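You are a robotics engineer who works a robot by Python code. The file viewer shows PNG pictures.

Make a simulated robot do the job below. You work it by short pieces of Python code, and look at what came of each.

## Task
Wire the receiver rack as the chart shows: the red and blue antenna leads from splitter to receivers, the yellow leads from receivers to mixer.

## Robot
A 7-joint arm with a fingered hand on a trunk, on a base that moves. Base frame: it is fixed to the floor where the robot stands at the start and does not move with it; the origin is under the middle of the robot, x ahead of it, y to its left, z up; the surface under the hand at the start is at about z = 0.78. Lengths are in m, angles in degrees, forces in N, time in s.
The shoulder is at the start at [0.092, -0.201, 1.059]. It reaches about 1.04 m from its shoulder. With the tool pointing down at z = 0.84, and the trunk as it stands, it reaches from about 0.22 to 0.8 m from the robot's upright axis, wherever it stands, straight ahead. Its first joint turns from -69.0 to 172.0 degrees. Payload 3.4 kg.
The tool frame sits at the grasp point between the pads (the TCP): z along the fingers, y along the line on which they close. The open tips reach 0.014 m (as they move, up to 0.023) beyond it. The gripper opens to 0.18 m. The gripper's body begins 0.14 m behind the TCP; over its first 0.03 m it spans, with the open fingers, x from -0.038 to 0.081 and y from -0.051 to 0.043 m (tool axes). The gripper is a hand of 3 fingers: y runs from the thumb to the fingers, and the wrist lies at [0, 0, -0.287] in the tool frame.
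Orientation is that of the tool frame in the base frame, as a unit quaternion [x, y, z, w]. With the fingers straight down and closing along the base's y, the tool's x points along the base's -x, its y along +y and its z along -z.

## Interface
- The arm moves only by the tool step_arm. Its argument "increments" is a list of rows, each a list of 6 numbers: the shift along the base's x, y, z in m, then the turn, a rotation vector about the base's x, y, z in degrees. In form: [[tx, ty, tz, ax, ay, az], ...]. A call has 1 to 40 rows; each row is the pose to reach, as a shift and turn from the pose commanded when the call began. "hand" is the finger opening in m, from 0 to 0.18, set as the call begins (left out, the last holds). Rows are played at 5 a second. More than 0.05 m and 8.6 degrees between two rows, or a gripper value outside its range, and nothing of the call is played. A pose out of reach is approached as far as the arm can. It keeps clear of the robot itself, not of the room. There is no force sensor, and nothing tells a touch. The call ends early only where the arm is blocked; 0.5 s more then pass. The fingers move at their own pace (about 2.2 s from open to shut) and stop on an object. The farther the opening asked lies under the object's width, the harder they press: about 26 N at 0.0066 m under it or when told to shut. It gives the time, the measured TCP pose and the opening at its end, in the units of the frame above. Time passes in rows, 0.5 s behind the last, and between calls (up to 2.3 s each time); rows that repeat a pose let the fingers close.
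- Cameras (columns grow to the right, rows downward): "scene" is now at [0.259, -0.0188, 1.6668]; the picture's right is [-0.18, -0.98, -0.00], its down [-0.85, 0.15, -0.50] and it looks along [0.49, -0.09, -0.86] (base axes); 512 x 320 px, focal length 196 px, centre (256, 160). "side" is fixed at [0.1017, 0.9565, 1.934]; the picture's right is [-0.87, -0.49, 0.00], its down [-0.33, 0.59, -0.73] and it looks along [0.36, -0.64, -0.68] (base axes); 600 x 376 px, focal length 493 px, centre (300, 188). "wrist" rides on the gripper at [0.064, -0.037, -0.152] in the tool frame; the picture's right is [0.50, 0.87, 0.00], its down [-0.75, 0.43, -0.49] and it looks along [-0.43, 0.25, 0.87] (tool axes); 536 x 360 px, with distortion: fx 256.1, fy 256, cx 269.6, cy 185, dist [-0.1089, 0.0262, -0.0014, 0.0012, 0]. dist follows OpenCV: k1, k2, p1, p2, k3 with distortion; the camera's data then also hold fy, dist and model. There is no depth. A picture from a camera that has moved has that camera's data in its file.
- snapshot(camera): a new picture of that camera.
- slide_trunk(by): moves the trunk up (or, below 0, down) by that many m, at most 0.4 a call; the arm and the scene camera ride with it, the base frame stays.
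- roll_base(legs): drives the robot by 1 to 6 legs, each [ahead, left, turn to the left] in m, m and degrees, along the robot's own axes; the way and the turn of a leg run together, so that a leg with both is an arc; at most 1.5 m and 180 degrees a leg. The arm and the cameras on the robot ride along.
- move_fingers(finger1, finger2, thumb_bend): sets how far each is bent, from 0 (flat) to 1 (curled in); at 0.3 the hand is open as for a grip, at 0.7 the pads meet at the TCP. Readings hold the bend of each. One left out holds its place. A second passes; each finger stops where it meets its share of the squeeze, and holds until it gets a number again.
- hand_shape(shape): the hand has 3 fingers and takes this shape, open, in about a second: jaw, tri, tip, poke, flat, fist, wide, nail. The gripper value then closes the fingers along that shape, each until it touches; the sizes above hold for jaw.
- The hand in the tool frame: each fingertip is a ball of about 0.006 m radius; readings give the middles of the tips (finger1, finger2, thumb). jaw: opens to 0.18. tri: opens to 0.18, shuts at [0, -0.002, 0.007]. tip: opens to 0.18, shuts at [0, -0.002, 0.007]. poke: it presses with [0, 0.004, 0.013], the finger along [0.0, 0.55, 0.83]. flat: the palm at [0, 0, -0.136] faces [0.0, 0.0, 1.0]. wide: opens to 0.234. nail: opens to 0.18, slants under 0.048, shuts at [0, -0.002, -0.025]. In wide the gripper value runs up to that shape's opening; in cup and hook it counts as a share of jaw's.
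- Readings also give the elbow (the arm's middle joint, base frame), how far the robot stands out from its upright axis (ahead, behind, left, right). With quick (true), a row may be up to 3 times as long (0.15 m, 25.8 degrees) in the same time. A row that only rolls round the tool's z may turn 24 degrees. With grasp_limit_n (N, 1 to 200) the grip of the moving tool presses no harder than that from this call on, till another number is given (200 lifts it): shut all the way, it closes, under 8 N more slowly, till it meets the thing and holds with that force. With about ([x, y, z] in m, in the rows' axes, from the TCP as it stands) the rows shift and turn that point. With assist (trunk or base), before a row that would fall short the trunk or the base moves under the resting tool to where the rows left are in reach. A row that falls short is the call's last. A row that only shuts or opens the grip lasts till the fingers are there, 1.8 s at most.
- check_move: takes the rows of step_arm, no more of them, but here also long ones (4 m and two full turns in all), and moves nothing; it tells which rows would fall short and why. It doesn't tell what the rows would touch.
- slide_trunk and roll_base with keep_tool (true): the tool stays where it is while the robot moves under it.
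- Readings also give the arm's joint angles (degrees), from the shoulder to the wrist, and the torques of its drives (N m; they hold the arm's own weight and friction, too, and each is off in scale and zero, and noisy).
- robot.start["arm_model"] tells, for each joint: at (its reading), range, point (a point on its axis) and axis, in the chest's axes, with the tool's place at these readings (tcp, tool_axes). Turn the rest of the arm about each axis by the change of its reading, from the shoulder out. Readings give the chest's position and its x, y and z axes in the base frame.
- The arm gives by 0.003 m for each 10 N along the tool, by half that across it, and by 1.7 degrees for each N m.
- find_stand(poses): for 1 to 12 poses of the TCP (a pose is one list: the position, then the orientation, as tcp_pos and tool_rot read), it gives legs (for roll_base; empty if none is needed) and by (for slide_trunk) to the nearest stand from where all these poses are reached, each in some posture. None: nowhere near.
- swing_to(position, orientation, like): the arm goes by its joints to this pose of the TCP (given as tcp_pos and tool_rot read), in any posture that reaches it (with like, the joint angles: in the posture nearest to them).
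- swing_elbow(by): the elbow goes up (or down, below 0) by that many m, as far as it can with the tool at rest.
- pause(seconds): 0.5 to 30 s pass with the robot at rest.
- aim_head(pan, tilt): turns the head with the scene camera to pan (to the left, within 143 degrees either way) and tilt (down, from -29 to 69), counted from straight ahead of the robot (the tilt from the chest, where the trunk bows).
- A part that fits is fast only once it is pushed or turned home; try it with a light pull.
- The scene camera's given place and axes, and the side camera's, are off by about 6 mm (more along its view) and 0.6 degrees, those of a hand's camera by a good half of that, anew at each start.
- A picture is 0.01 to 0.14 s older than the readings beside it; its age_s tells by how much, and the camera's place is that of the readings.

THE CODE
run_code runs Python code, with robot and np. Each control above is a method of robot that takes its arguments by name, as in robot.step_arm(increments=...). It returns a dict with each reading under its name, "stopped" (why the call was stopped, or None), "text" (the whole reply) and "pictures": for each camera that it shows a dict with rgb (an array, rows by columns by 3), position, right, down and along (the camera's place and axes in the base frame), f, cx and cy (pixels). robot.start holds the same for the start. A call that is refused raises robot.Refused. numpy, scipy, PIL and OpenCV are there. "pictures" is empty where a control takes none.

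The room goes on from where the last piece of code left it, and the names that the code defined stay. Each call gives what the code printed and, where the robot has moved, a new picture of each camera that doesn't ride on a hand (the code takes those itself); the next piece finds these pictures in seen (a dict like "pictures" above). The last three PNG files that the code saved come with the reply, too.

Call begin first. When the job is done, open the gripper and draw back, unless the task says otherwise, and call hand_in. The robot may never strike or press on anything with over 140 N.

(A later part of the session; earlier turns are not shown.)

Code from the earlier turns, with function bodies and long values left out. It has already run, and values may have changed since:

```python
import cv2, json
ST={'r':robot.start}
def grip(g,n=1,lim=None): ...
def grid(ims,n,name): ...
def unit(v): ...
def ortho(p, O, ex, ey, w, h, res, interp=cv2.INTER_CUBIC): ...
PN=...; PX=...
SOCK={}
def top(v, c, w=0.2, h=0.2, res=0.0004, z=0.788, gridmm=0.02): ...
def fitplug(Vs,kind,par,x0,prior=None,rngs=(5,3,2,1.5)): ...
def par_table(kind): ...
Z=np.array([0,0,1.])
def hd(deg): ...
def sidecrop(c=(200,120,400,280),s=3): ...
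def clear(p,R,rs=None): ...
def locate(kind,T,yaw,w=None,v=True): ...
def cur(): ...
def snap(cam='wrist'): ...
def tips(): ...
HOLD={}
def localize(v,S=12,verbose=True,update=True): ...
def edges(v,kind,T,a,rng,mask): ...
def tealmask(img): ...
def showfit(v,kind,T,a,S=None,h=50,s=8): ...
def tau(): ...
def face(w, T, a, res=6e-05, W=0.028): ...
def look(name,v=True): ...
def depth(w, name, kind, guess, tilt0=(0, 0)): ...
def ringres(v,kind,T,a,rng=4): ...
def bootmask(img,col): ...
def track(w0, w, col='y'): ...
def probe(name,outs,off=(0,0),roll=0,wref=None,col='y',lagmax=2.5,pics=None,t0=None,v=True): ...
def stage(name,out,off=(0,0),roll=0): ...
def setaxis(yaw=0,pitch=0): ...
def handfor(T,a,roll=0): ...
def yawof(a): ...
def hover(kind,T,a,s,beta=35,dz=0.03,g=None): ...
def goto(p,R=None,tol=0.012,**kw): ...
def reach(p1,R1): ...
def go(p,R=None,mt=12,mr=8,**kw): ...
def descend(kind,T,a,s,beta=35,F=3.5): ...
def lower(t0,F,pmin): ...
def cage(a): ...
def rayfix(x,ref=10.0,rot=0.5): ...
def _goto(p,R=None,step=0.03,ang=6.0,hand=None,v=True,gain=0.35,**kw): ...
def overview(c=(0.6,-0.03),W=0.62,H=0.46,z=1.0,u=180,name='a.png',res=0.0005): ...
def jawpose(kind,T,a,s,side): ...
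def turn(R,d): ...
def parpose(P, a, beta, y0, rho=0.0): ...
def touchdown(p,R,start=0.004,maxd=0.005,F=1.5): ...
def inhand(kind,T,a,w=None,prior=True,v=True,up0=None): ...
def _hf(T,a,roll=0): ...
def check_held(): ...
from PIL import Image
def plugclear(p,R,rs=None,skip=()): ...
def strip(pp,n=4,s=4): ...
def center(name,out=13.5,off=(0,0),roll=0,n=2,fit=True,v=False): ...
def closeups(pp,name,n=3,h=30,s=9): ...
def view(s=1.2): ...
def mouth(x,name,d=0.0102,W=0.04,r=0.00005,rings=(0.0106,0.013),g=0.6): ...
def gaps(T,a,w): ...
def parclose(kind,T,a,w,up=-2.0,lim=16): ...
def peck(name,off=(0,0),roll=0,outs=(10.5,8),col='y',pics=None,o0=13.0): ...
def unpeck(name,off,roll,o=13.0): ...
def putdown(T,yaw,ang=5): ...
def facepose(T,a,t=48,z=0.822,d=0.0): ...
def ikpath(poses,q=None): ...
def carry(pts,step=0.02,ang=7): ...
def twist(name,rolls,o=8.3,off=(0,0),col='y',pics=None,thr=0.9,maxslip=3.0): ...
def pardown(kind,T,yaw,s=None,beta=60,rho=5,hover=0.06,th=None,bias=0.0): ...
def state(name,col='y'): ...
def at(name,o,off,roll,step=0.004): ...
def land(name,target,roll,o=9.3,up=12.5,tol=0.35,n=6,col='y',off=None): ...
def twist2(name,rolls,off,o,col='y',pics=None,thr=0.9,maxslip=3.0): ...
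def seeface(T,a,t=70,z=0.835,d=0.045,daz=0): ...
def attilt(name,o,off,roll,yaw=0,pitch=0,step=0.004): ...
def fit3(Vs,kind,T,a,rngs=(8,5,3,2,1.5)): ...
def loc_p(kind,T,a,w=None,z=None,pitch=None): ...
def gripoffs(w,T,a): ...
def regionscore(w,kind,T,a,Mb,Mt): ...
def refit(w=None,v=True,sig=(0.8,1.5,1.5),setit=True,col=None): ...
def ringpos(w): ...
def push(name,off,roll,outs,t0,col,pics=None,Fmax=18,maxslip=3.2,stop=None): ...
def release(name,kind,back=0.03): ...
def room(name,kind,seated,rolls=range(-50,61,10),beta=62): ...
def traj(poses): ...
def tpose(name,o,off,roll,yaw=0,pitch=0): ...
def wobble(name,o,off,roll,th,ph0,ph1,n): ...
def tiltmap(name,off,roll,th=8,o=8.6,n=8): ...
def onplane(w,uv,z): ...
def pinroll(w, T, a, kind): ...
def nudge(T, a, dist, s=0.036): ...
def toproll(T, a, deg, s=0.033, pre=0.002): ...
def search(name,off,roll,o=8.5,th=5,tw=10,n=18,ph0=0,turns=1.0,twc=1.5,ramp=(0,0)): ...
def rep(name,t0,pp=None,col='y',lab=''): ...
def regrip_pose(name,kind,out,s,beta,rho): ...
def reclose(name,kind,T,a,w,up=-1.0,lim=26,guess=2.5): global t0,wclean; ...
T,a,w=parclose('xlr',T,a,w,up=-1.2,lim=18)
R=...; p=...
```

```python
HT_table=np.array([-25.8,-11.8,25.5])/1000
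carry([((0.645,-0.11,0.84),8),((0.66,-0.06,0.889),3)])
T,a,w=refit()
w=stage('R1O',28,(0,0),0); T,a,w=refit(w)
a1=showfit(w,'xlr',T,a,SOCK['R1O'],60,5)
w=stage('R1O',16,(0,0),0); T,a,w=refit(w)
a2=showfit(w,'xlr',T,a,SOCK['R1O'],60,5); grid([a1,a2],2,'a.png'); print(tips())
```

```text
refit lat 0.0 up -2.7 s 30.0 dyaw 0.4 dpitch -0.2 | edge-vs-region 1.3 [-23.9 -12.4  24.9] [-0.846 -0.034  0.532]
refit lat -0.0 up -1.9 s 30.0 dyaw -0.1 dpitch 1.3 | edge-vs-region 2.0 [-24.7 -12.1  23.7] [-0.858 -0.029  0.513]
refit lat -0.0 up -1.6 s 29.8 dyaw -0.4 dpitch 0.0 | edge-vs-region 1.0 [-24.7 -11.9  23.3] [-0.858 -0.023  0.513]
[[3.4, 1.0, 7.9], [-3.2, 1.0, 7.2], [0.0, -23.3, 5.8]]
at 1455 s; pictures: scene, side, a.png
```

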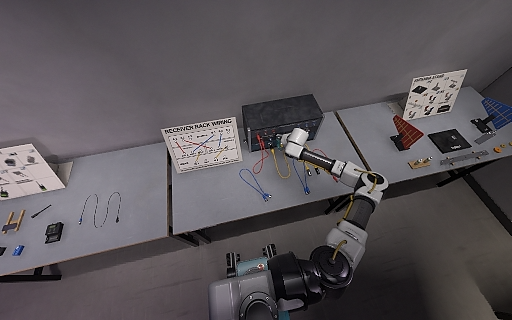

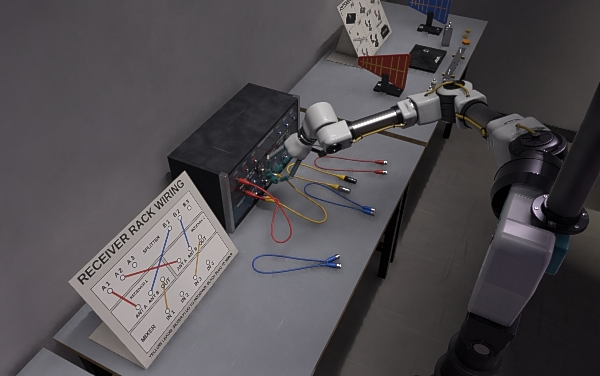

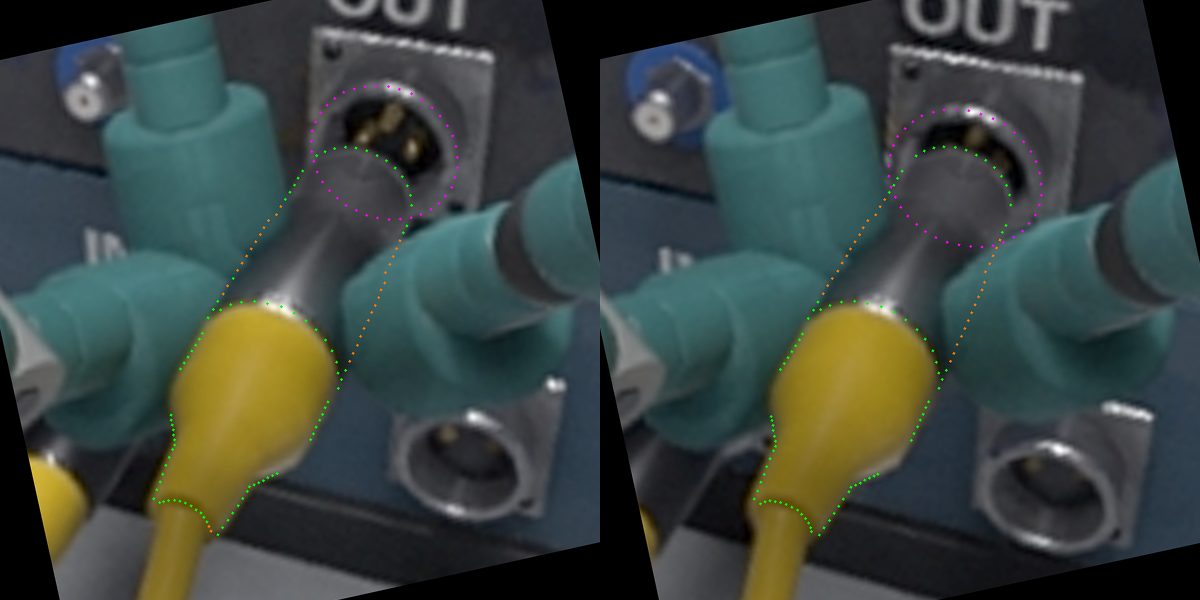

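```python
roll=0; nm='R1O'; pt=9
attilt(nm,16,(0,1.5),roll,0,pt); w=localize(snap(),verbose=False); attilt(nm,15,(0,1.5),roll,0,pt); wclean=localize(snap(),verbose=False)
attilt(nm,14,(0,1.5),roll,0,pt); t0=tau(); pp=[]; off=np.array([0,1.5])
h,sl,F=rep(nm,t0,pp,lab='14'); off=off-0.7*(h[1:]-[0,1.5])
for o in (13,12,11,10,9):
    attilt(nm,o,off,roll,0,pt); h,sl,F=rep(nm,t0,pp,lab='%.1f'%o)
    if h[0]+sl[0]-o>1.3: break
ims=[mouth(x,nm) for x in pp[-3:]]; grid(ims,3,'a.png')
```

```text
14 F [0. 0. 0.] hand [13.5  1.   0.7] slip [-0.   0.1] out 13.5
13.0 F [ 1.4 -0.6 -0.1] hand [13.2  0.   1.1] slip [-0.4  0.5] out 12.8
12.0 F [ 2.3 -0.1 -0.2] hand [13.   0.4  1.4] slip [-0.4  0.4] out 12.5
11.0 F [ 4.9 -0.4 -1. ] hand [12.6  0.2  1.7] slip [-0.4  0.6] out 12.2
10.0 F [ 6.5 -0.2 -1.3] hand [12.3  0.4  2. ] slip [-0.5  0.4] out 11.9
at 1459 s; pictures: scene, side
```

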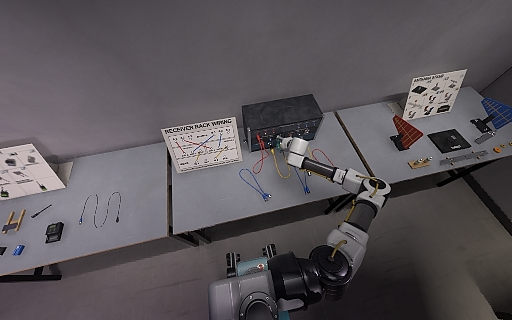

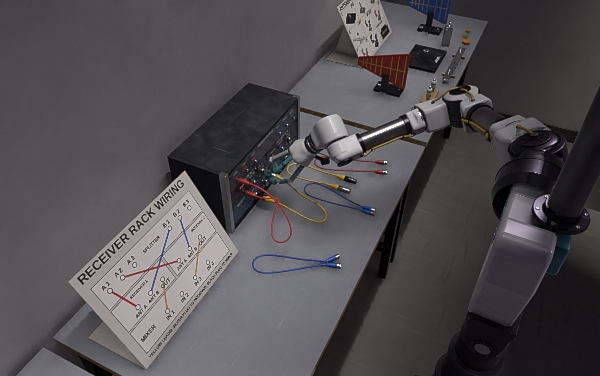

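```python
attilt(nm,12.3,off,roll,0,pt); h,sl,F=rep(nm,t0,pp,lab='12.3')
ims=[mouth(x,nm,r=0.00008) for x in (pp[0],pp[-2],pp[-1])]; grid(ims,3,'a.png'); print(off)
```

```text
12.3 F [ 2.8 -0.4 -0.1] hand [12.5  0.4  2. ] slip [-0.5  0.3] out 12.1
[-0.6886  2.075 ]
at 1459 s; pictures: scene, side, a.png
```

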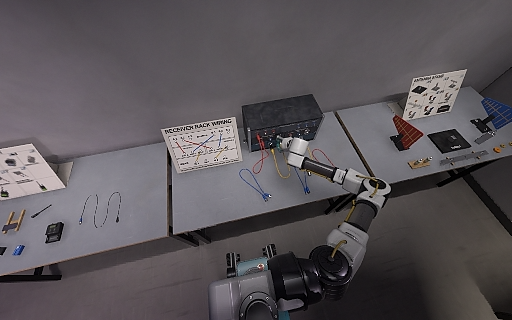

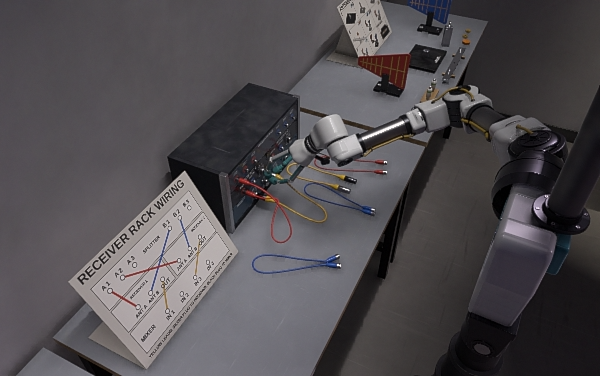

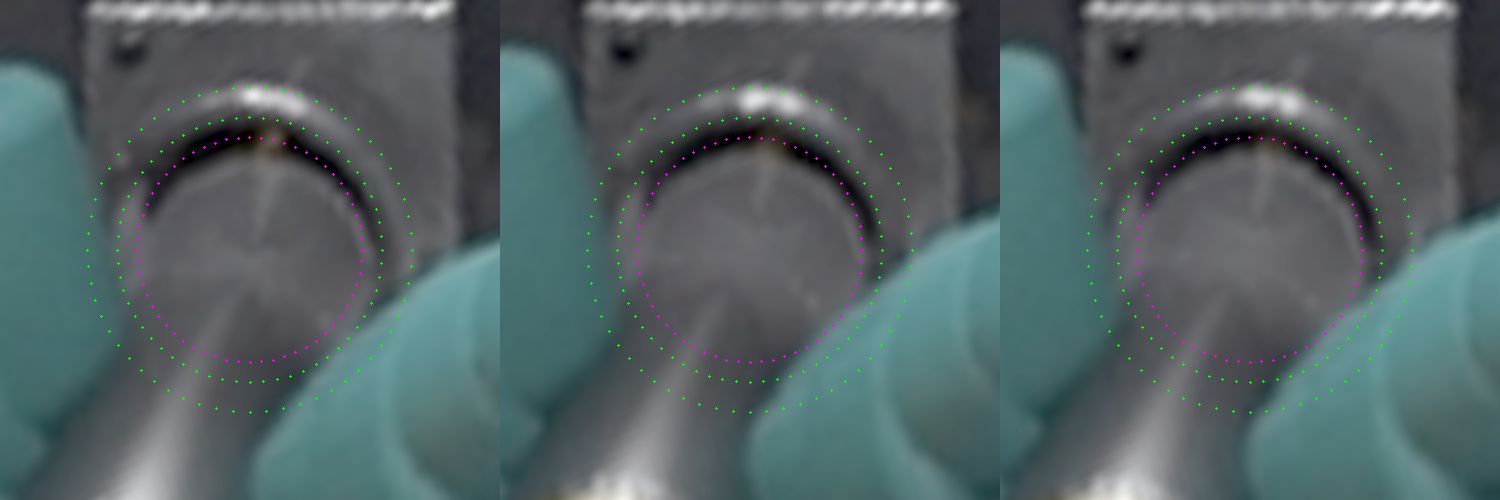

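```python
pp=[]
for dz in (3.4,4.6):
    o_=(-0.6,dz); attilt(nm,14.5,o_,roll,0,pt); rep(nm,t0,None,lab='back')
    for o in (12,11,10):
        attilt(nm,o,o_,roll,0,pt); h,sl,F=rep(nm,t0,None,lab='dz %.1f o %.1f'%(dz,o))
        if h[0]+sl[0]-o>0.8: break
    pp.append(localize(snap(),update=False,verbose=False))
    if h[0]+sl[0]<11: break
ims=[mouth(x,nm,r=0.00008) for x in pp]; grid(ims,3,'a.png')
```

```text
back F [-0.5  0.  -0.2] hand [13.6  0.5  3.3] slip [-0.1  0.2] out 13.5
dz 3.4 o 12.0 F [ 1.7  0.  -0.3] hand [12.2  0.2  3.3] slip [0.4 0.3] out 12.5
dz 3.4 o 11.0 F [1.2 0.2 0.5] hand [12.1  0.2  3.4] slip [0.4 0.5] out 12.4
back F [-2.2  0.1  1. ] hand [13.9  0.   4.6] slip [-0.1  0.2] out 13.8
dz 4.6 o 12.0 F [ 2.7 -0.  -1. ] hand [12.1  0.4  4.7] slip [-0.   0.4] out 12.1
dz 4.6 o 11.0 F [ 2.7  0.4 -0.7] hand [12.   0.5  4.5] slip [0.1 0.3] out 12.1
at 1462 s; pictures: scene, side, a.png
```

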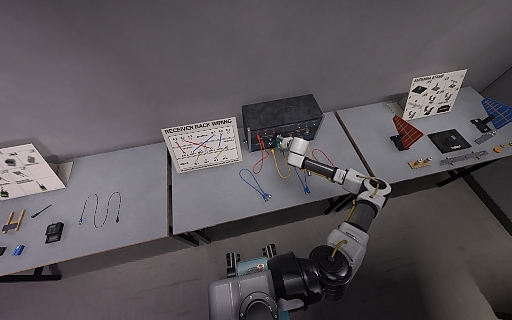

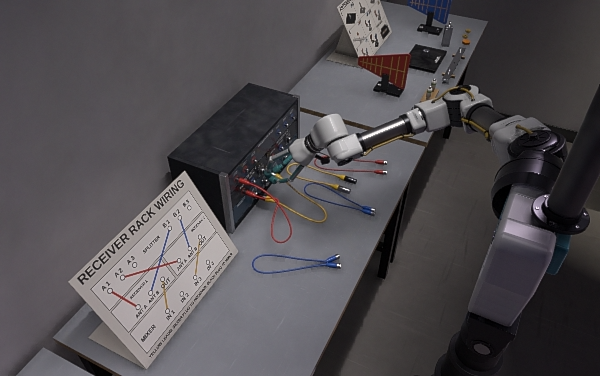

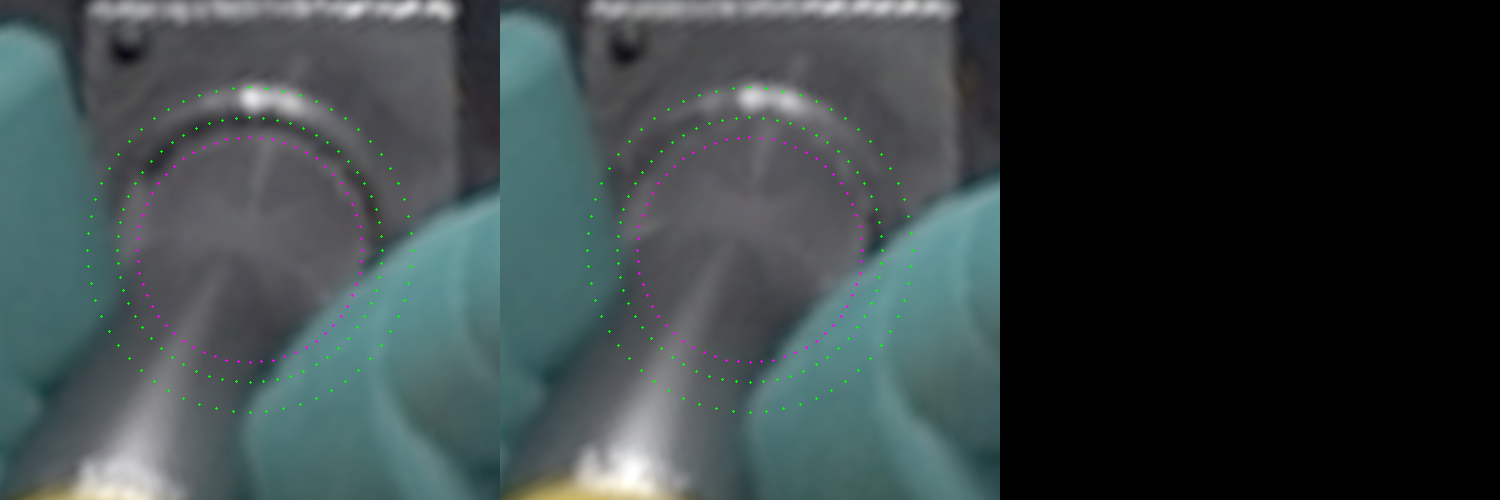

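```python
p,R=cur(); HOLD['T']=HOLD['T']+R.inv().apply(PN*0.0019-Z*0.002); print(HOLD['T']*1000)
pp=[]
for o,dz in ((9.3,1.4),(9.0,0.6),(8.8,0.0),(8.6,-0.6)):
    attilt(nm,o,(-0.4,dz),roll,0,pt); h,sl,F=rep(nm,t0,pp,lab='dz %.1f o %.1f'%(dz,o))
ims=[mouth(x,nm,r=0.0001) for x in pp]; grid(ims,4,'a.png')
```

```text
[-24.8857 -12.1318  26.0201]
dz 1.4 o 9.3 F [ 4.   0.5 -0.7] hand [10.   0.4  2.8] slip [0.4 0.4] out 10.4
dz 0.6 o 9.0 F [ 3.4  0.1 -0.6] hand [9.9 0.3 1.4] slip [1.  0.2] out 11.0
dz 0.0 o 8.8 F [ 4.3  0.3 -1.2] hand [9.9 0.3 0.4] slip [ 1.3 -0.1] out 11.2
dz -0.6 o 8.6 F [ 3.5  0.3 -0.8] hand [9.9 0.3 0.3] slip [ 1.3 -0.1] out 11.2
at 1464 s; pictures: scene, side, a.png
```

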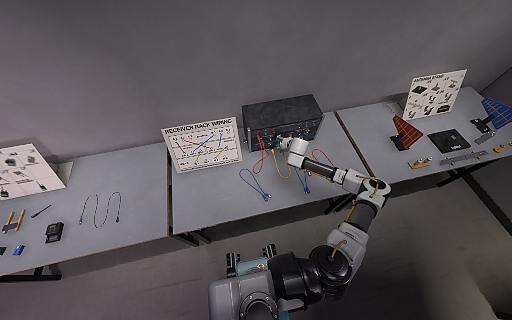

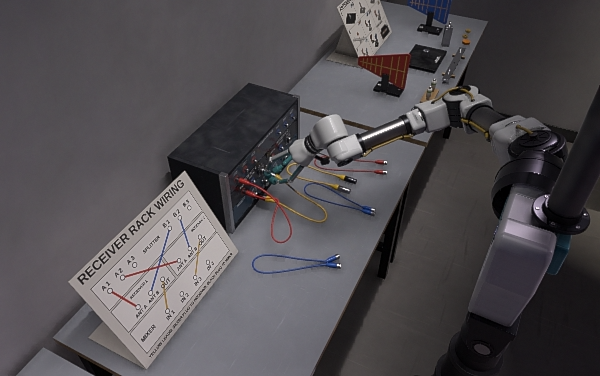

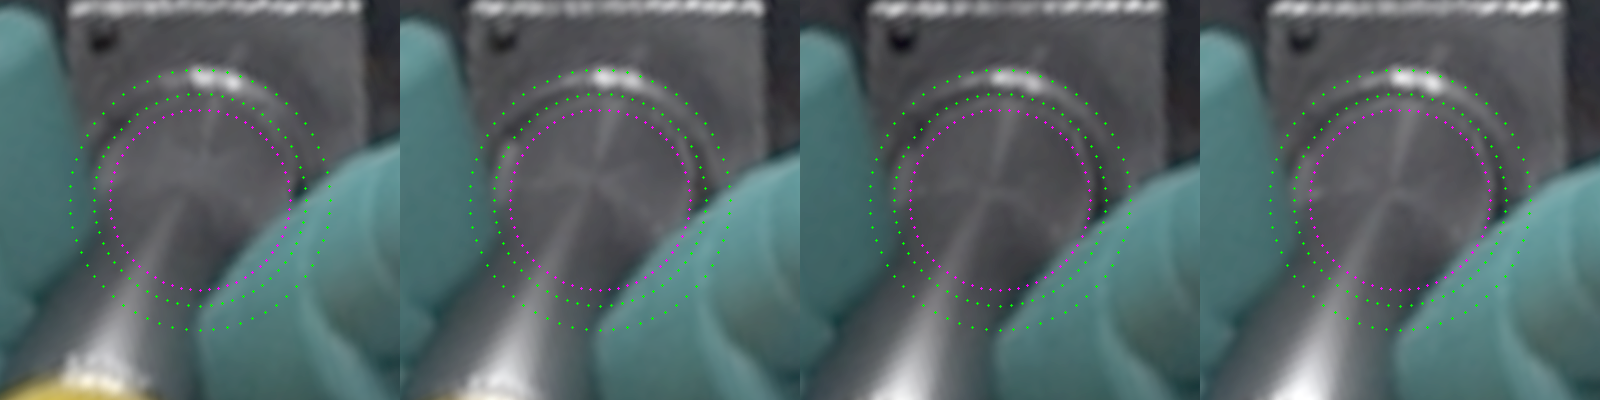

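```python
attilt(nm,13.5,(-0.4,-1.0),roll,0,pt)
w=localize(snap(),verbose=False); T,a,w=refit(w,sig=(0.5,0.15,0.3)); a1=showfit(w,'xlr',T,a,SOCK[nm],45,6); print('pitch',np.degrees(np.arcsin(a[2])),tips())
attilt(nm,13,(0,0.5),roll,0,pt); w=localize(snap(),verbose=False); T,a,w=refit(w,sig=(0.5,0.15,0.3)); a2=showfit(w,'xlr',T,a,SOCK[nm],45,6)
d=T-SOCK[nm]; print(np.array([-d@PN,d@PX,d[2]])*1000)
grid([a1,a2,mouth(w,nm,r=0.00008)],3,'a.png'); wclean=w
```

```text
refit lat -0.4 up -3.6 s 32.5 dyaw 1.0 dpitch 0.7 | edge-vs-region 1.8 [-25.6 -12.   25.8] [-0.865 -0.039  0.501]
pitch 9.4870809478534 [[5.2, 2.2, 7.8], [-2.6, 0.9, 6.1], [0.0, -23.3, 5.8]]
refit lat -0.4 up -3.6 s 32.7 dyaw -0.1 dpitch 0.0 | edge-vs-region 0.7 [-25.8 -11.9  25.8] [-0.865 -0.037  0.501]
[13.3814 -0.0243  0.6284]
at 1465 s; pictures: scene, side, a.png
```

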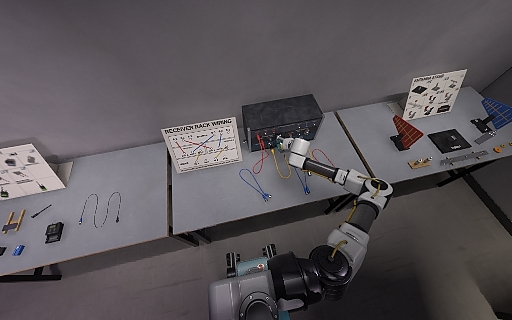

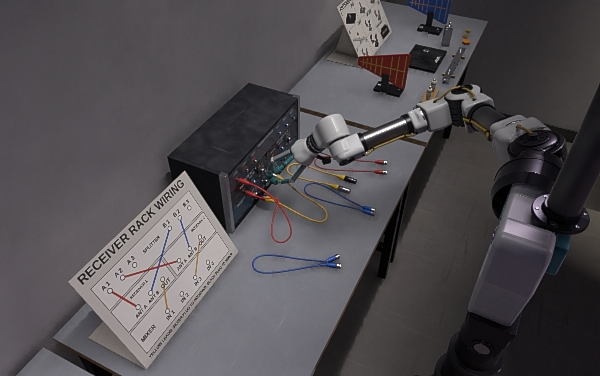

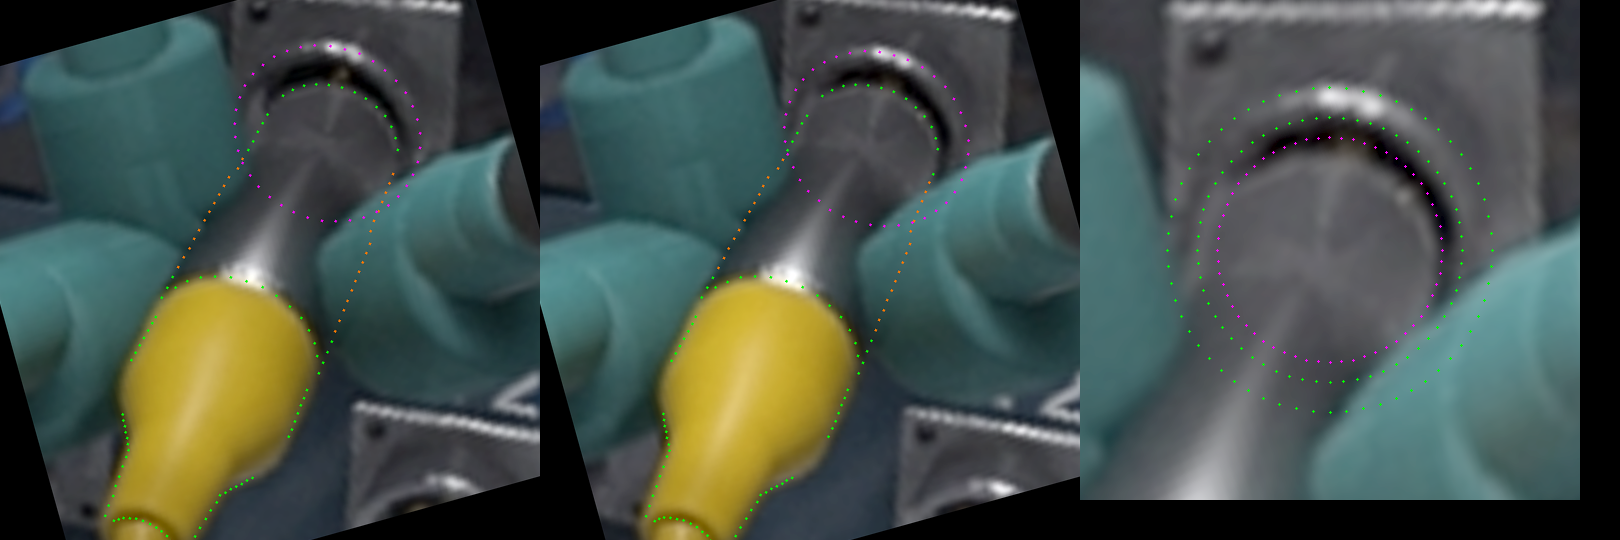

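```python
pp=[]; t0=tau(); off=(0,0.4)
for o in (11.5,10.2,9,8):
    attilt(nm,o,off,roll,0,pt); h,sl,F=rep(nm,t0,pp,lab='o %.1f'%o)
    if h[0]+sl[0]-o>1.2: break
ims=[mouth(x,nm,r=0.0001) for x in pp]; grid(ims,4,'a.png')
```

```text
o 11.5 F [ 2.5  0.2 -1.7] hand [11.1 -1.   0.2] slip [ 0. -0.] out 11.1
o 10.2 F [ 3.2  0.4 -1.2] hand [10.6 -1.   0.4] slip [0.  0.1] out 10.6
o 9.0 F [ 4.8  0.1 -1.8] hand [10.4 -0.8  0.6] slip [-0.   0.1] out 10.4
at 1467 s; pictures: scene, side, a.png
```

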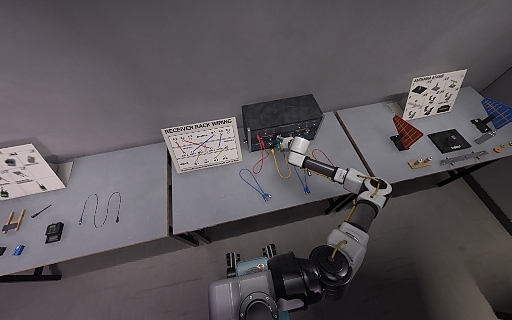

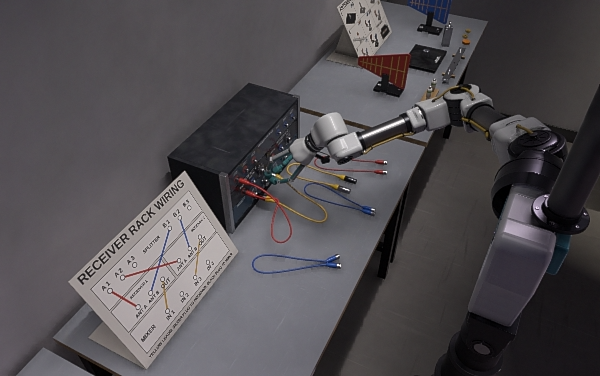

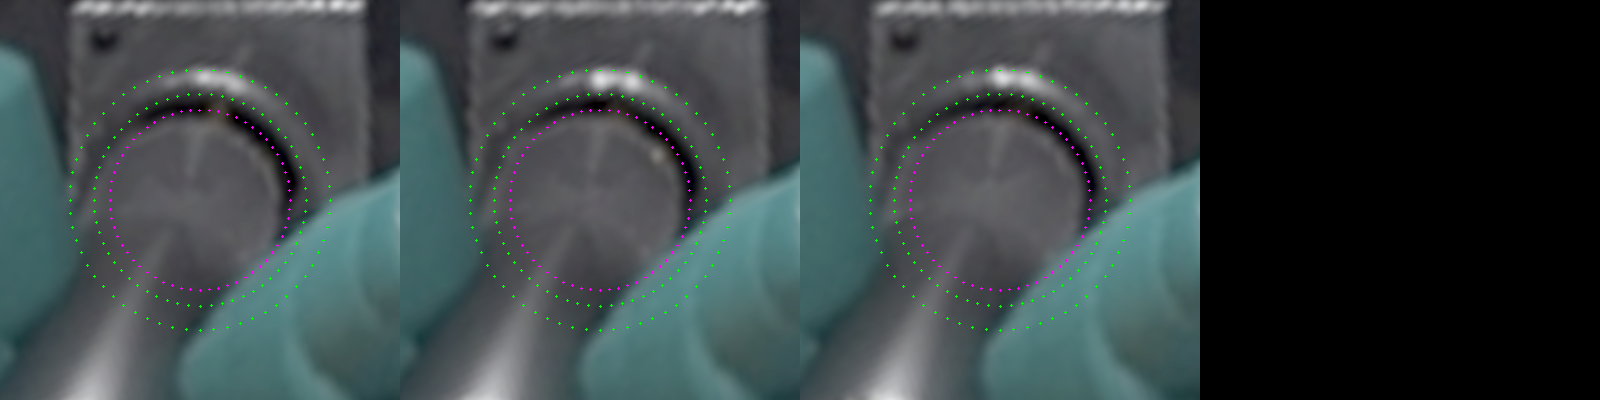

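```python
def tland(nm,target,off,pt,roll=0,o=9.3,up=12.3,n=6,tol=0.25,pp=None,yaw=0):
    off=np.array(off,float)
    for i in range(n):
        attilt(nm,up,off,roll,yaw,pt); attilt(nm,o,off,roll,yaw,pt); h,sl,F=rep(nm,t0,pp,lab='off %s'%off.round(1)); e=h[1:]-target
        if h[0]+sl[0]<9.6 or np.linalg.norm(e)<tol or not np.abs(sl).max()<2: break
        off=off-0.7*e
    return off,h,sl
pp=[]; off,h,sl=tland(nm,np.array([0,0.4]),(0.7,0.4),pt,pp=pp,n=4)
ims=[mouth(x,nm,r=0.0001) for x in pp]; grid(ims,4,'a.png')
```

```text
off [0.7 0.4] F [ 3.   0.3 -0.6] hand [ 9.9 -0.3 -0. ] slip [ 0.3 -0.2] out 10.2
off [0.9 0.7] F [ 4.2  0.3 -1.4] hand [10.4 -0.4  0.9] slip [-0.4  0.3] out 9.9
off [1.2 0.3] F [ 3.9  0.4 -1.6] hand [10.5  0.3  0.2] slip [-0.1  0.3] out 10.4
off [0.9 0.5] F [ 4.4  0.5 -1.7] hand [10.4  0.2  0.3] slip [-0.   0.3] out 10.4
at 1472 s; pictures: scene, side, a.png
```

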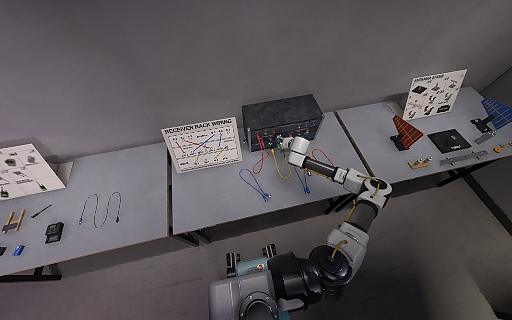

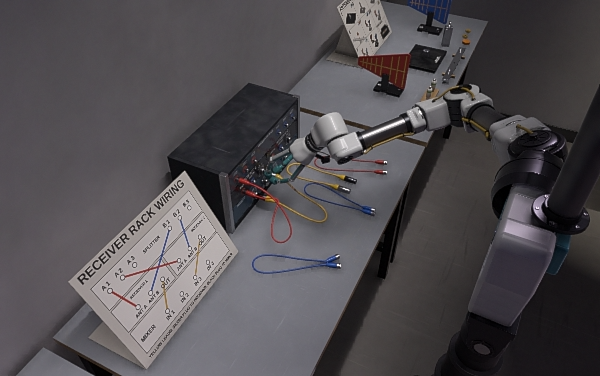

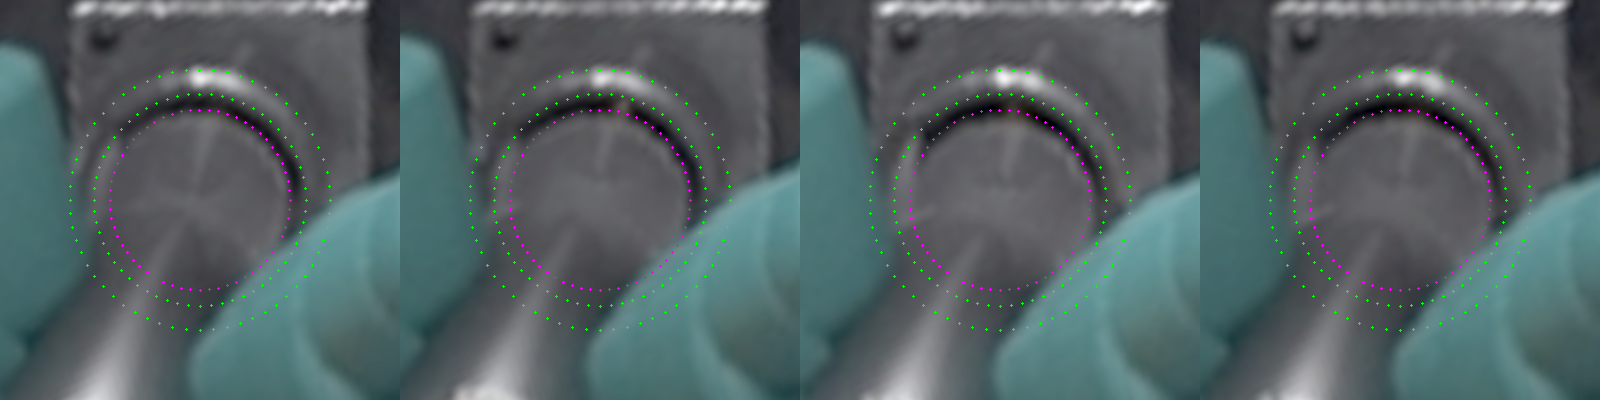

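```python
pp=[]
for p_,dz in ((6,0.2),(3,0.0),(0,-0.2),(-2,-0.3)):
    attilt(nm,8.8,(0.5,dz),roll,0,p_); h,sl,F=rep(nm,t0,pp,lab='pitch %d'%p_)
    if not np.abs(sl).max()<2.5: break
ims=[mouth(x,nm,r=0.0001) for x in pp]; grid(ims,4,'a.png'); print(tips())
```

```text
pitch 6 F [ 4.9  0.7 -1.7] hand [9.7 0.3 0.6] slip [-0.4  0.3] out 9.3
pitch 3 F [ 5.7  0.2 -2.2] hand [ 9.3 -0.3 -0.1] slip [0.4 0.5] out 9.6
pitch 0 F [ 5.   0.1 -0.4] hand [ 9.5 -0.3 -0.6] slip [0.9 0.3] out 10.4
pitch -2 F [ 5.7  0.7 -1.1] hand [ 9.7  0.1 -1.1] slip [ 1.  -0.2] out 10.8
[[5.2, 2.2, 7.8], [-2.6, 0.9, 6.1], [0.0, -23.3, 5.8]]
at 1474 s; pictures: scene, side, a.png
```

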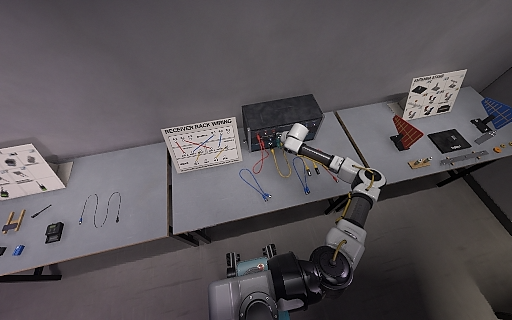

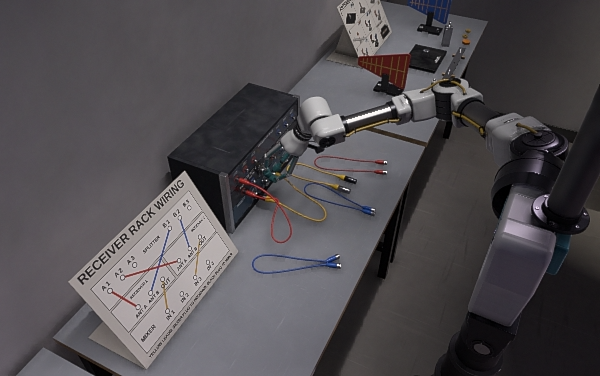

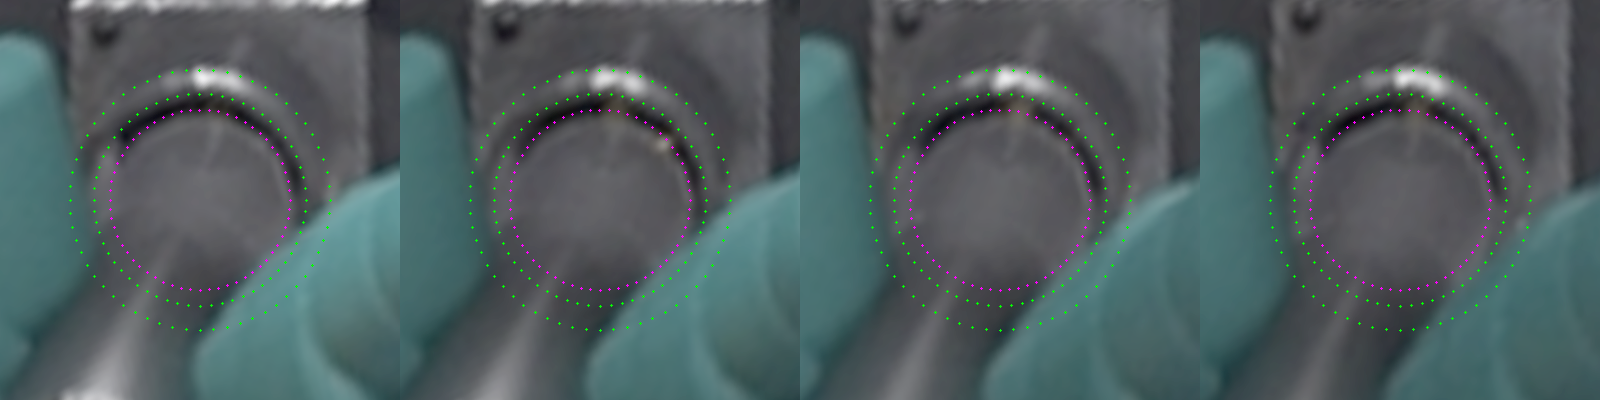

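```python
attilt(nm,15,(0.5,-0.5),roll,0,0); w=localize(snap(),verbose=False); T,a,w=refit(w,sig=(0.5,0.4,0.6))
attilt(nm,30,(0,0),roll,0,0,step=0.008)
carry([((0.65,-0.055,0.87),-10),((0.625,-0.045,0.83),-60)])
T,a,w=refit()
Image.fromarray(top(w,(0.64,-0.07),0.2,0.2,0.0003,z=0.783,gridmm=0.02)).save('a.png')
Image.fromarray(sidecrop((240,160,360,250),7)).save('b.png')
```

```text
refit lat -0.4 up -3.5 s 32.4 dyaw -0.2 dpitch -0.4 | edge-vs-region 1.1 [-25.5 -11.8  25.9] [-0.861 -0.034  0.507]
refit lat -0.2 up -3.3 s 32.0 dyaw 0.9 dpitch -3.0 | edge-vs-region 3.1 [-24.2 -12.6  26.7] [-0.834 -0.054  0.549]
at 1480 s; pictures: scene, side, a.png, b.png
```

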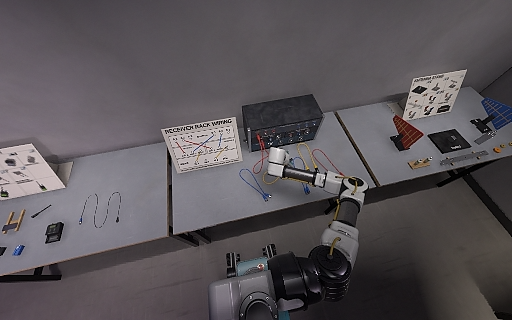

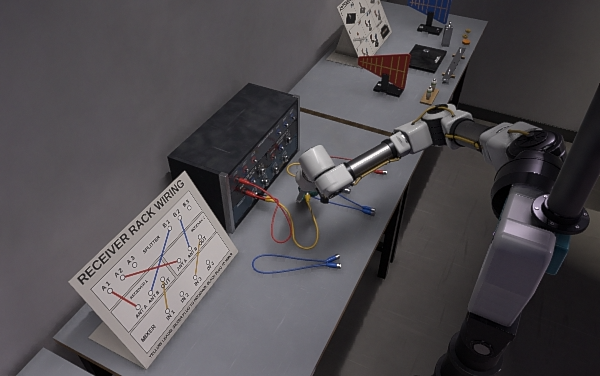

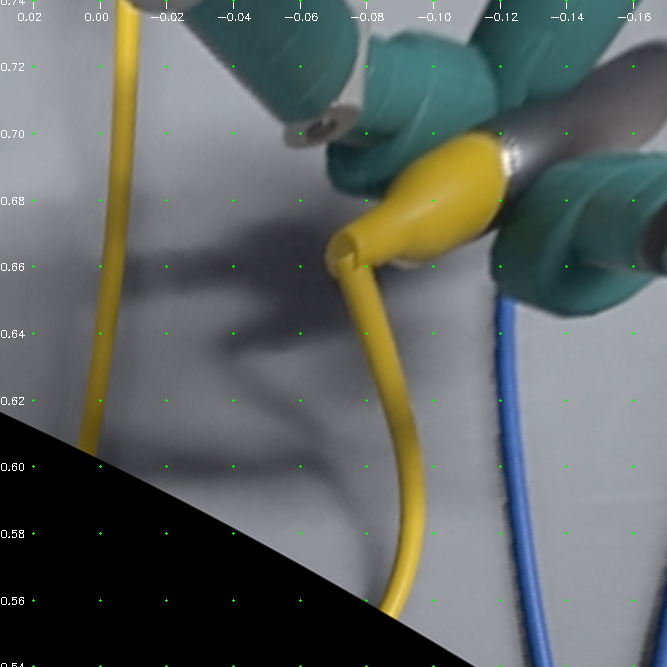

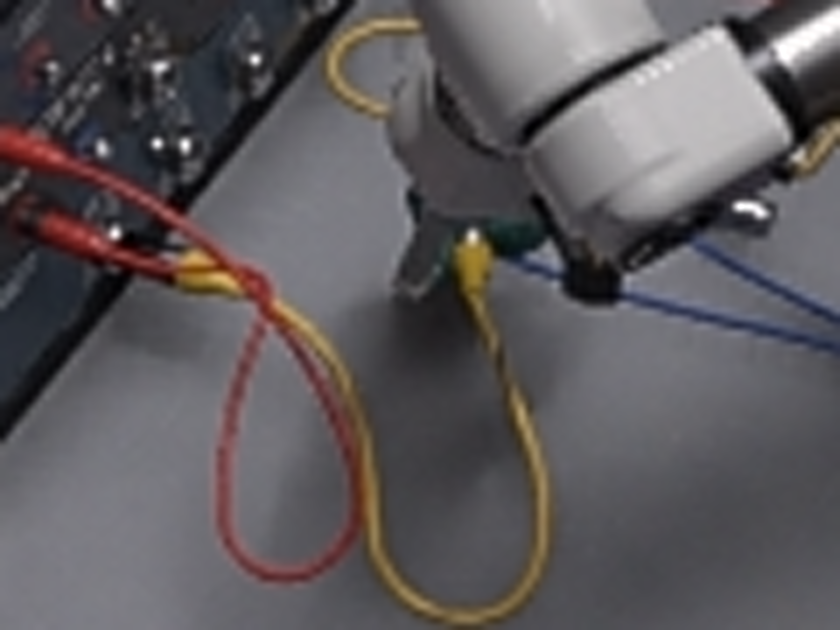

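```python
putdown((0.655,-0.100),-60)
w=snap(); T,a,w=locate('xlr',[0.655,-0.100],-60,w); a1=showfit(w,'xlr',T,a,None,70,4)
p,R=cur(); goto(p+Z*0.03,R,step=0.015,v=False)
for t,daz in ((70,-25),(65,-30),(70,-35)):
    p,R=seeface(T,a,t=t,daz=daz); print(t,daz,clear(p,R),plugclear(p,R),reach(p,R))
Image.fromarray(a1).save('a.png')
```

```text
bend [0.68, 0.68, 0.55] tips mm [[9.7, 6.1, 7.0], [-9.9, 4.7, 6.9], [0.1, -39.3, 6.5]] gap 0.032 
xlr tip [ 0.6508 -0.0932  0.7895] yaw -58.1 e 0.32
70 -25 {'table': (np.float64(35.6), 23), 'rack': (np.float64(76.3), 28), 'chart': np.float64(328.2)} {'R1A': (np.float64(181.8), 15), 'A1': (np.float64(211.5), 17), 'IN1': (np.float64(117.8), 13)} None
65 -30 {'table': (np.float64(33.8), 23), 'rack': (np.float64(84.9), 28), 'chart': np.float64(330.1)} {'R1A': (np.float64(186.1), 14), 'A1': (np.float64(218.5), 17), 'IN1': (np.float64(120.1), 13)} None
70 -35 {'table': (np.float64(35.6), 23), 'rack': (np.float64(93.9), 28), 'chart': np.float64(329.4)} {'R1A': (np.float64(183.5), 15), 'A1': (np.float64(213.0), 17), 'IN1': (np.float64(120.2), 13)} None
at 1486 s; pictures: scene, side, a.png
```

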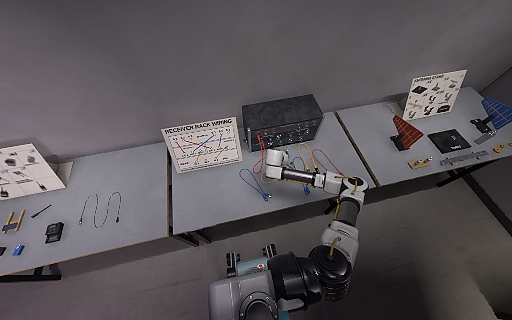

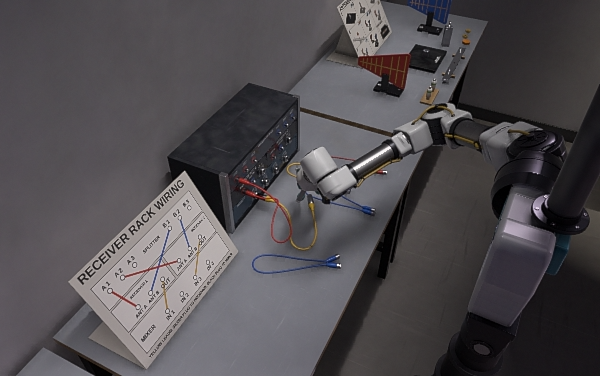

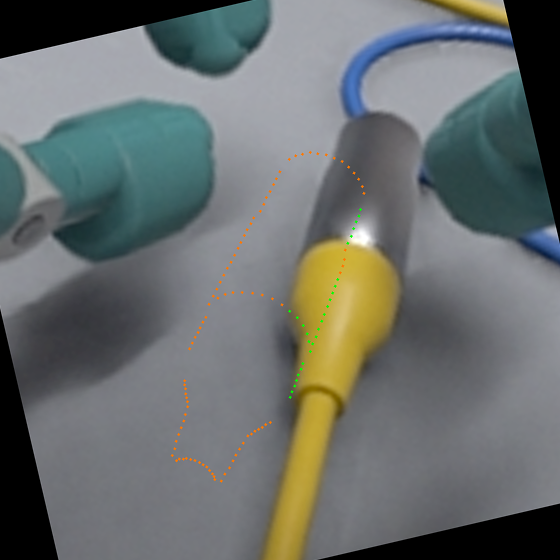

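```python
w=snap(); Image.fromarray(top(w,(0.63,-0.08),0.2,0.2,0.0003,z=0.789,gridmm=0.02)).save('a.png')
```

```text
at 1486 s; pictures: a.png
```

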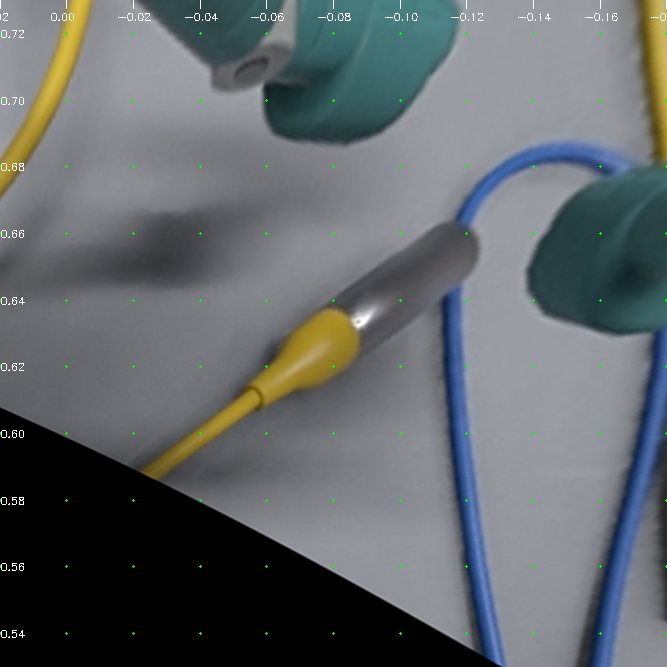

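```python
T,a,w=locate('xlr',[0.652,-0.114],-54,w)
p0,R0=cur(); goto(p0+Z*0.03,R0,step=0.015,v=False)
p,R=seeface(T,a,t=68,daz=-22); print(clear(p,R),reach(p+Z*0.05,R))
go(p+Z*0.05,R,v=False); grip(0.08,3); go(p,R,v=False,step=0.015)
w=snap(); T2,a2,w=locate('xlr',T,yawof(a),w)
print('roll',pinroll(w,T2,a2,'holes'),ST['r']['joint angles'])
grid([face(w,T2,a2),showfit(w,'xlr',T2,a2,None,55,4)],2,'a.png')
```

```text
xlr tip [ 0.6529 -0.1135  0.7895] yaw -53.7 e 0.25
{'table': (np.float64(34.9), 23), 'rack': (np.float64(62.8), 28), 'chart': np.float64(346.2)} None
xlr tip [ 0.6525 -0.1156  0.7895] yaw -53.9 e 0.21
roll 158 [72.6, 42.6, -80.4, 47.9, 103.4, -83.3, -162.6]
at 1496 s; pictures: scene, side, a.png
```

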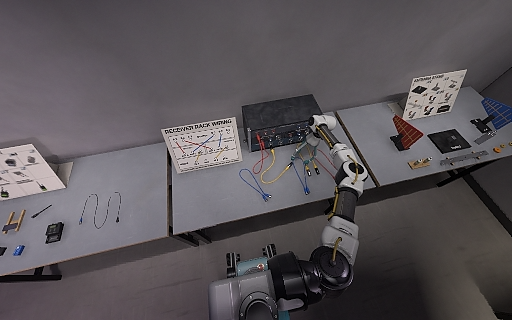

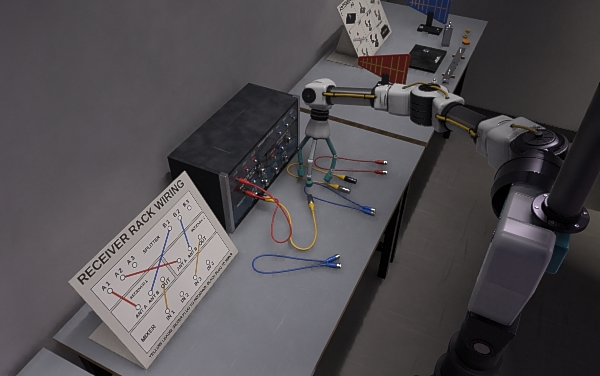

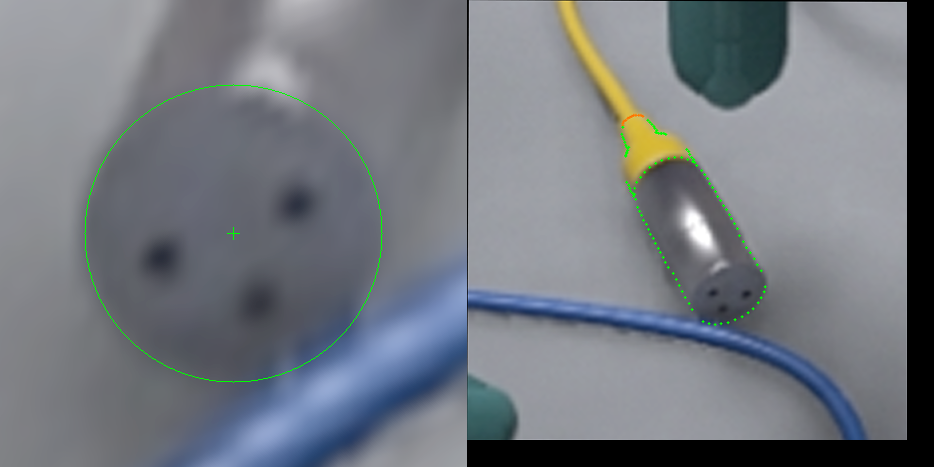

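```python
def lookface(T,a,kind='holes',t=68,daz=-22,uy=None):
    p,R=seeface(T,a,t=t,daz=daz if uy is None else uy-yawof(a)); p0,R0=cur()
    goto(np.array([p0[0],p0[1],max(p0[2],p[2]+0.01)]),R0,step=0.012,v=False); go(p,R,v=False,step=0.015)
    w=snap(); best=None; lf=unit(np.cross(Z,a))
    for d in (0,-0.006,0.006):
        x,e=fitplug([w],'xlr',par_table('xlr'),[*(T+lf*d)[:2],np.arctan2(a[1],a[0])],rngs=(8,5,3,2,1.5)); T2,a2=par_table('xlr')(x)
        q,n,wt=edges(w,'xlr',T2,a2,1.5,tealmask(w['rgb'])); sc=wt.sum()
        if best is None or sc>best[0]: best=(sc,T2,a2,e)
    _,T2,a2,e=best; r=pinroll(w,T2,a2,kind); print('tip',T2,'yaw %.1f e %.2f roll %d'%(yawof(a2),e,r))
    return T2,a2,r,np.hstack([cv2.resize(face(w,T2,a2),(330,330)),showfit(w,'xlr',T2,a2,None,55,3)])
T,a=T2,a2; ims=[]
toproll(T,a,-55); lf=unit(np.cross(Z,a))
T,a,r,im=lookface(T+lf*0.009,a,uy=-80); ims.append(im); grid(ims,2,'a.png')
```

```text
finger 2 {'table': (np.float64(16.1), 22), 'rack': (np.float64(134.0), 36), 'chart': np.float64(285.8)}
[-0.6 -0.5 -4. ]
[-0.4 -0.   0.7]
tip [ 0.6591 -0.1201  0.7895] yaw -55.2 e 0.46 roll -132
at 1509 s; pictures: scene, side, a.png
```

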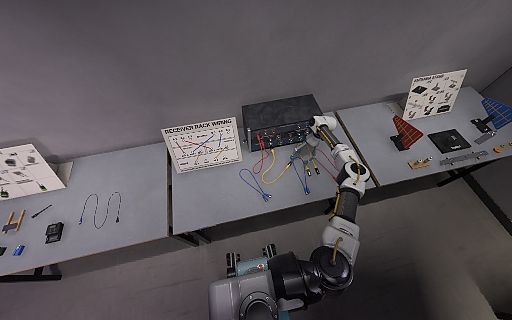

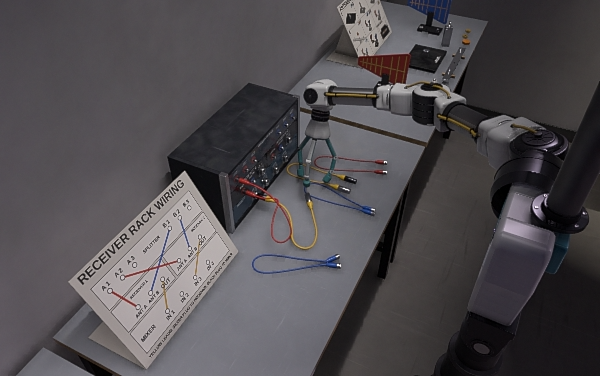

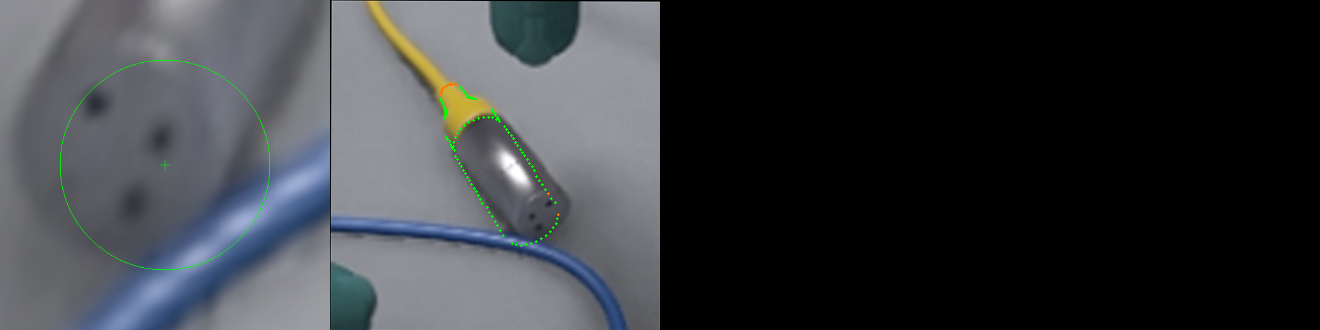

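```python
def holes(w,T,a,kind='holes'):
    rt=unit(np.cross(a,Z)); up=np.cross(rt,a); im=ortho(w,T,rt,-up,0.044,0.032,0.0002).astype(np.float32); H,W=im.shape[:2]
    g=(im[...,0]-im[...,2]*0.6) if kind=='pins' else -im.mean(2); g=cv2.GaussianBlur(g,(0,0),2.5)-cv2.GaussianBlur(g,(0,0),7); best=None
    for r in range(-180,180,3):
        sh=[np.roll(g,(int(round(22*np.cos(np.radians(r+k)))),-int(round(22*np.sin(np.radians(r+k))))),(0,1)) for k in (-90,0,90,180)]
        S=np.minimum(np.minimum(sh[0],sh[1]),sh[2])*2+(sh[0]+sh[1]+sh[2])/3-np.abs(sh[3]); S=S[H//2-30:H//2+30,30:-30]; i=np.unravel_index(S.argmax(),S.shape)
        if best is None or S[i]>best[0]: best=(S[i],r,(i[1]+30-W/2)*0.0002,-(i[0]-30)*0.0002)
    return best
def lookface(T,a,kind='holes',t=68,daz=-22,uy=None,move=True):
    if move:
        p,R=seeface(T,a,t=t,daz=daz if uy is None else uy-yawof(a)); p0,R0=cur()
        goto(np.array([p0[0],p0[1],max(p0[2],p[2]+0.01)]),R0,step=0.012,v=False); go(p,R,v=False,step=0.015)
    w=snap(); s,r,dx,dz=holes(w,T,a,kind); C=T+unit(np.cross(a,Z))*dx+Z*dz; ray=C-w['position']; C=C+ray*(T[2]-C[2])/ray[2]
    x,e=fitplug([w],'xlr',par_table('xlr'),[*C[:2],np.arctan2(a[1],a[0])],rngs=(4,3,2,1.5)); T2,a2=par_table('xlr')(x)
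    s,r,dx,dz=holes(w,T2,a2,kind); print('tip',T2,'yaw %.1f e %.2f roll %d (score %.1f, off %.1f %.1f)'%(yawof(a2),e,r,s,dx*1000,dz*1000))
    return T2,a2,r,np.hstack([cv2.resize(face(w,T2,a2),(330,330)),showfit(w,'xlr',T2,a2,None,55,3)])
T,a,r,im=lookface(T,a,move=False); ims=[im]
if 40<r<100:
    toproll(T,a,-r*0.62); lf=unit(np.cross(Z,a))
    T,a,r,im=lookface(T+lf*0.010,a,uy=-80); ims.append(im)
grid(ims,2,'a.png')
```

```text
tip [ 0.6589 -0.12    0.7895] yaw -55.4 e 0.46 roll 108 (score 48.2, off 4.6 -5.8)
at 1509 s; pictures: a.png
```

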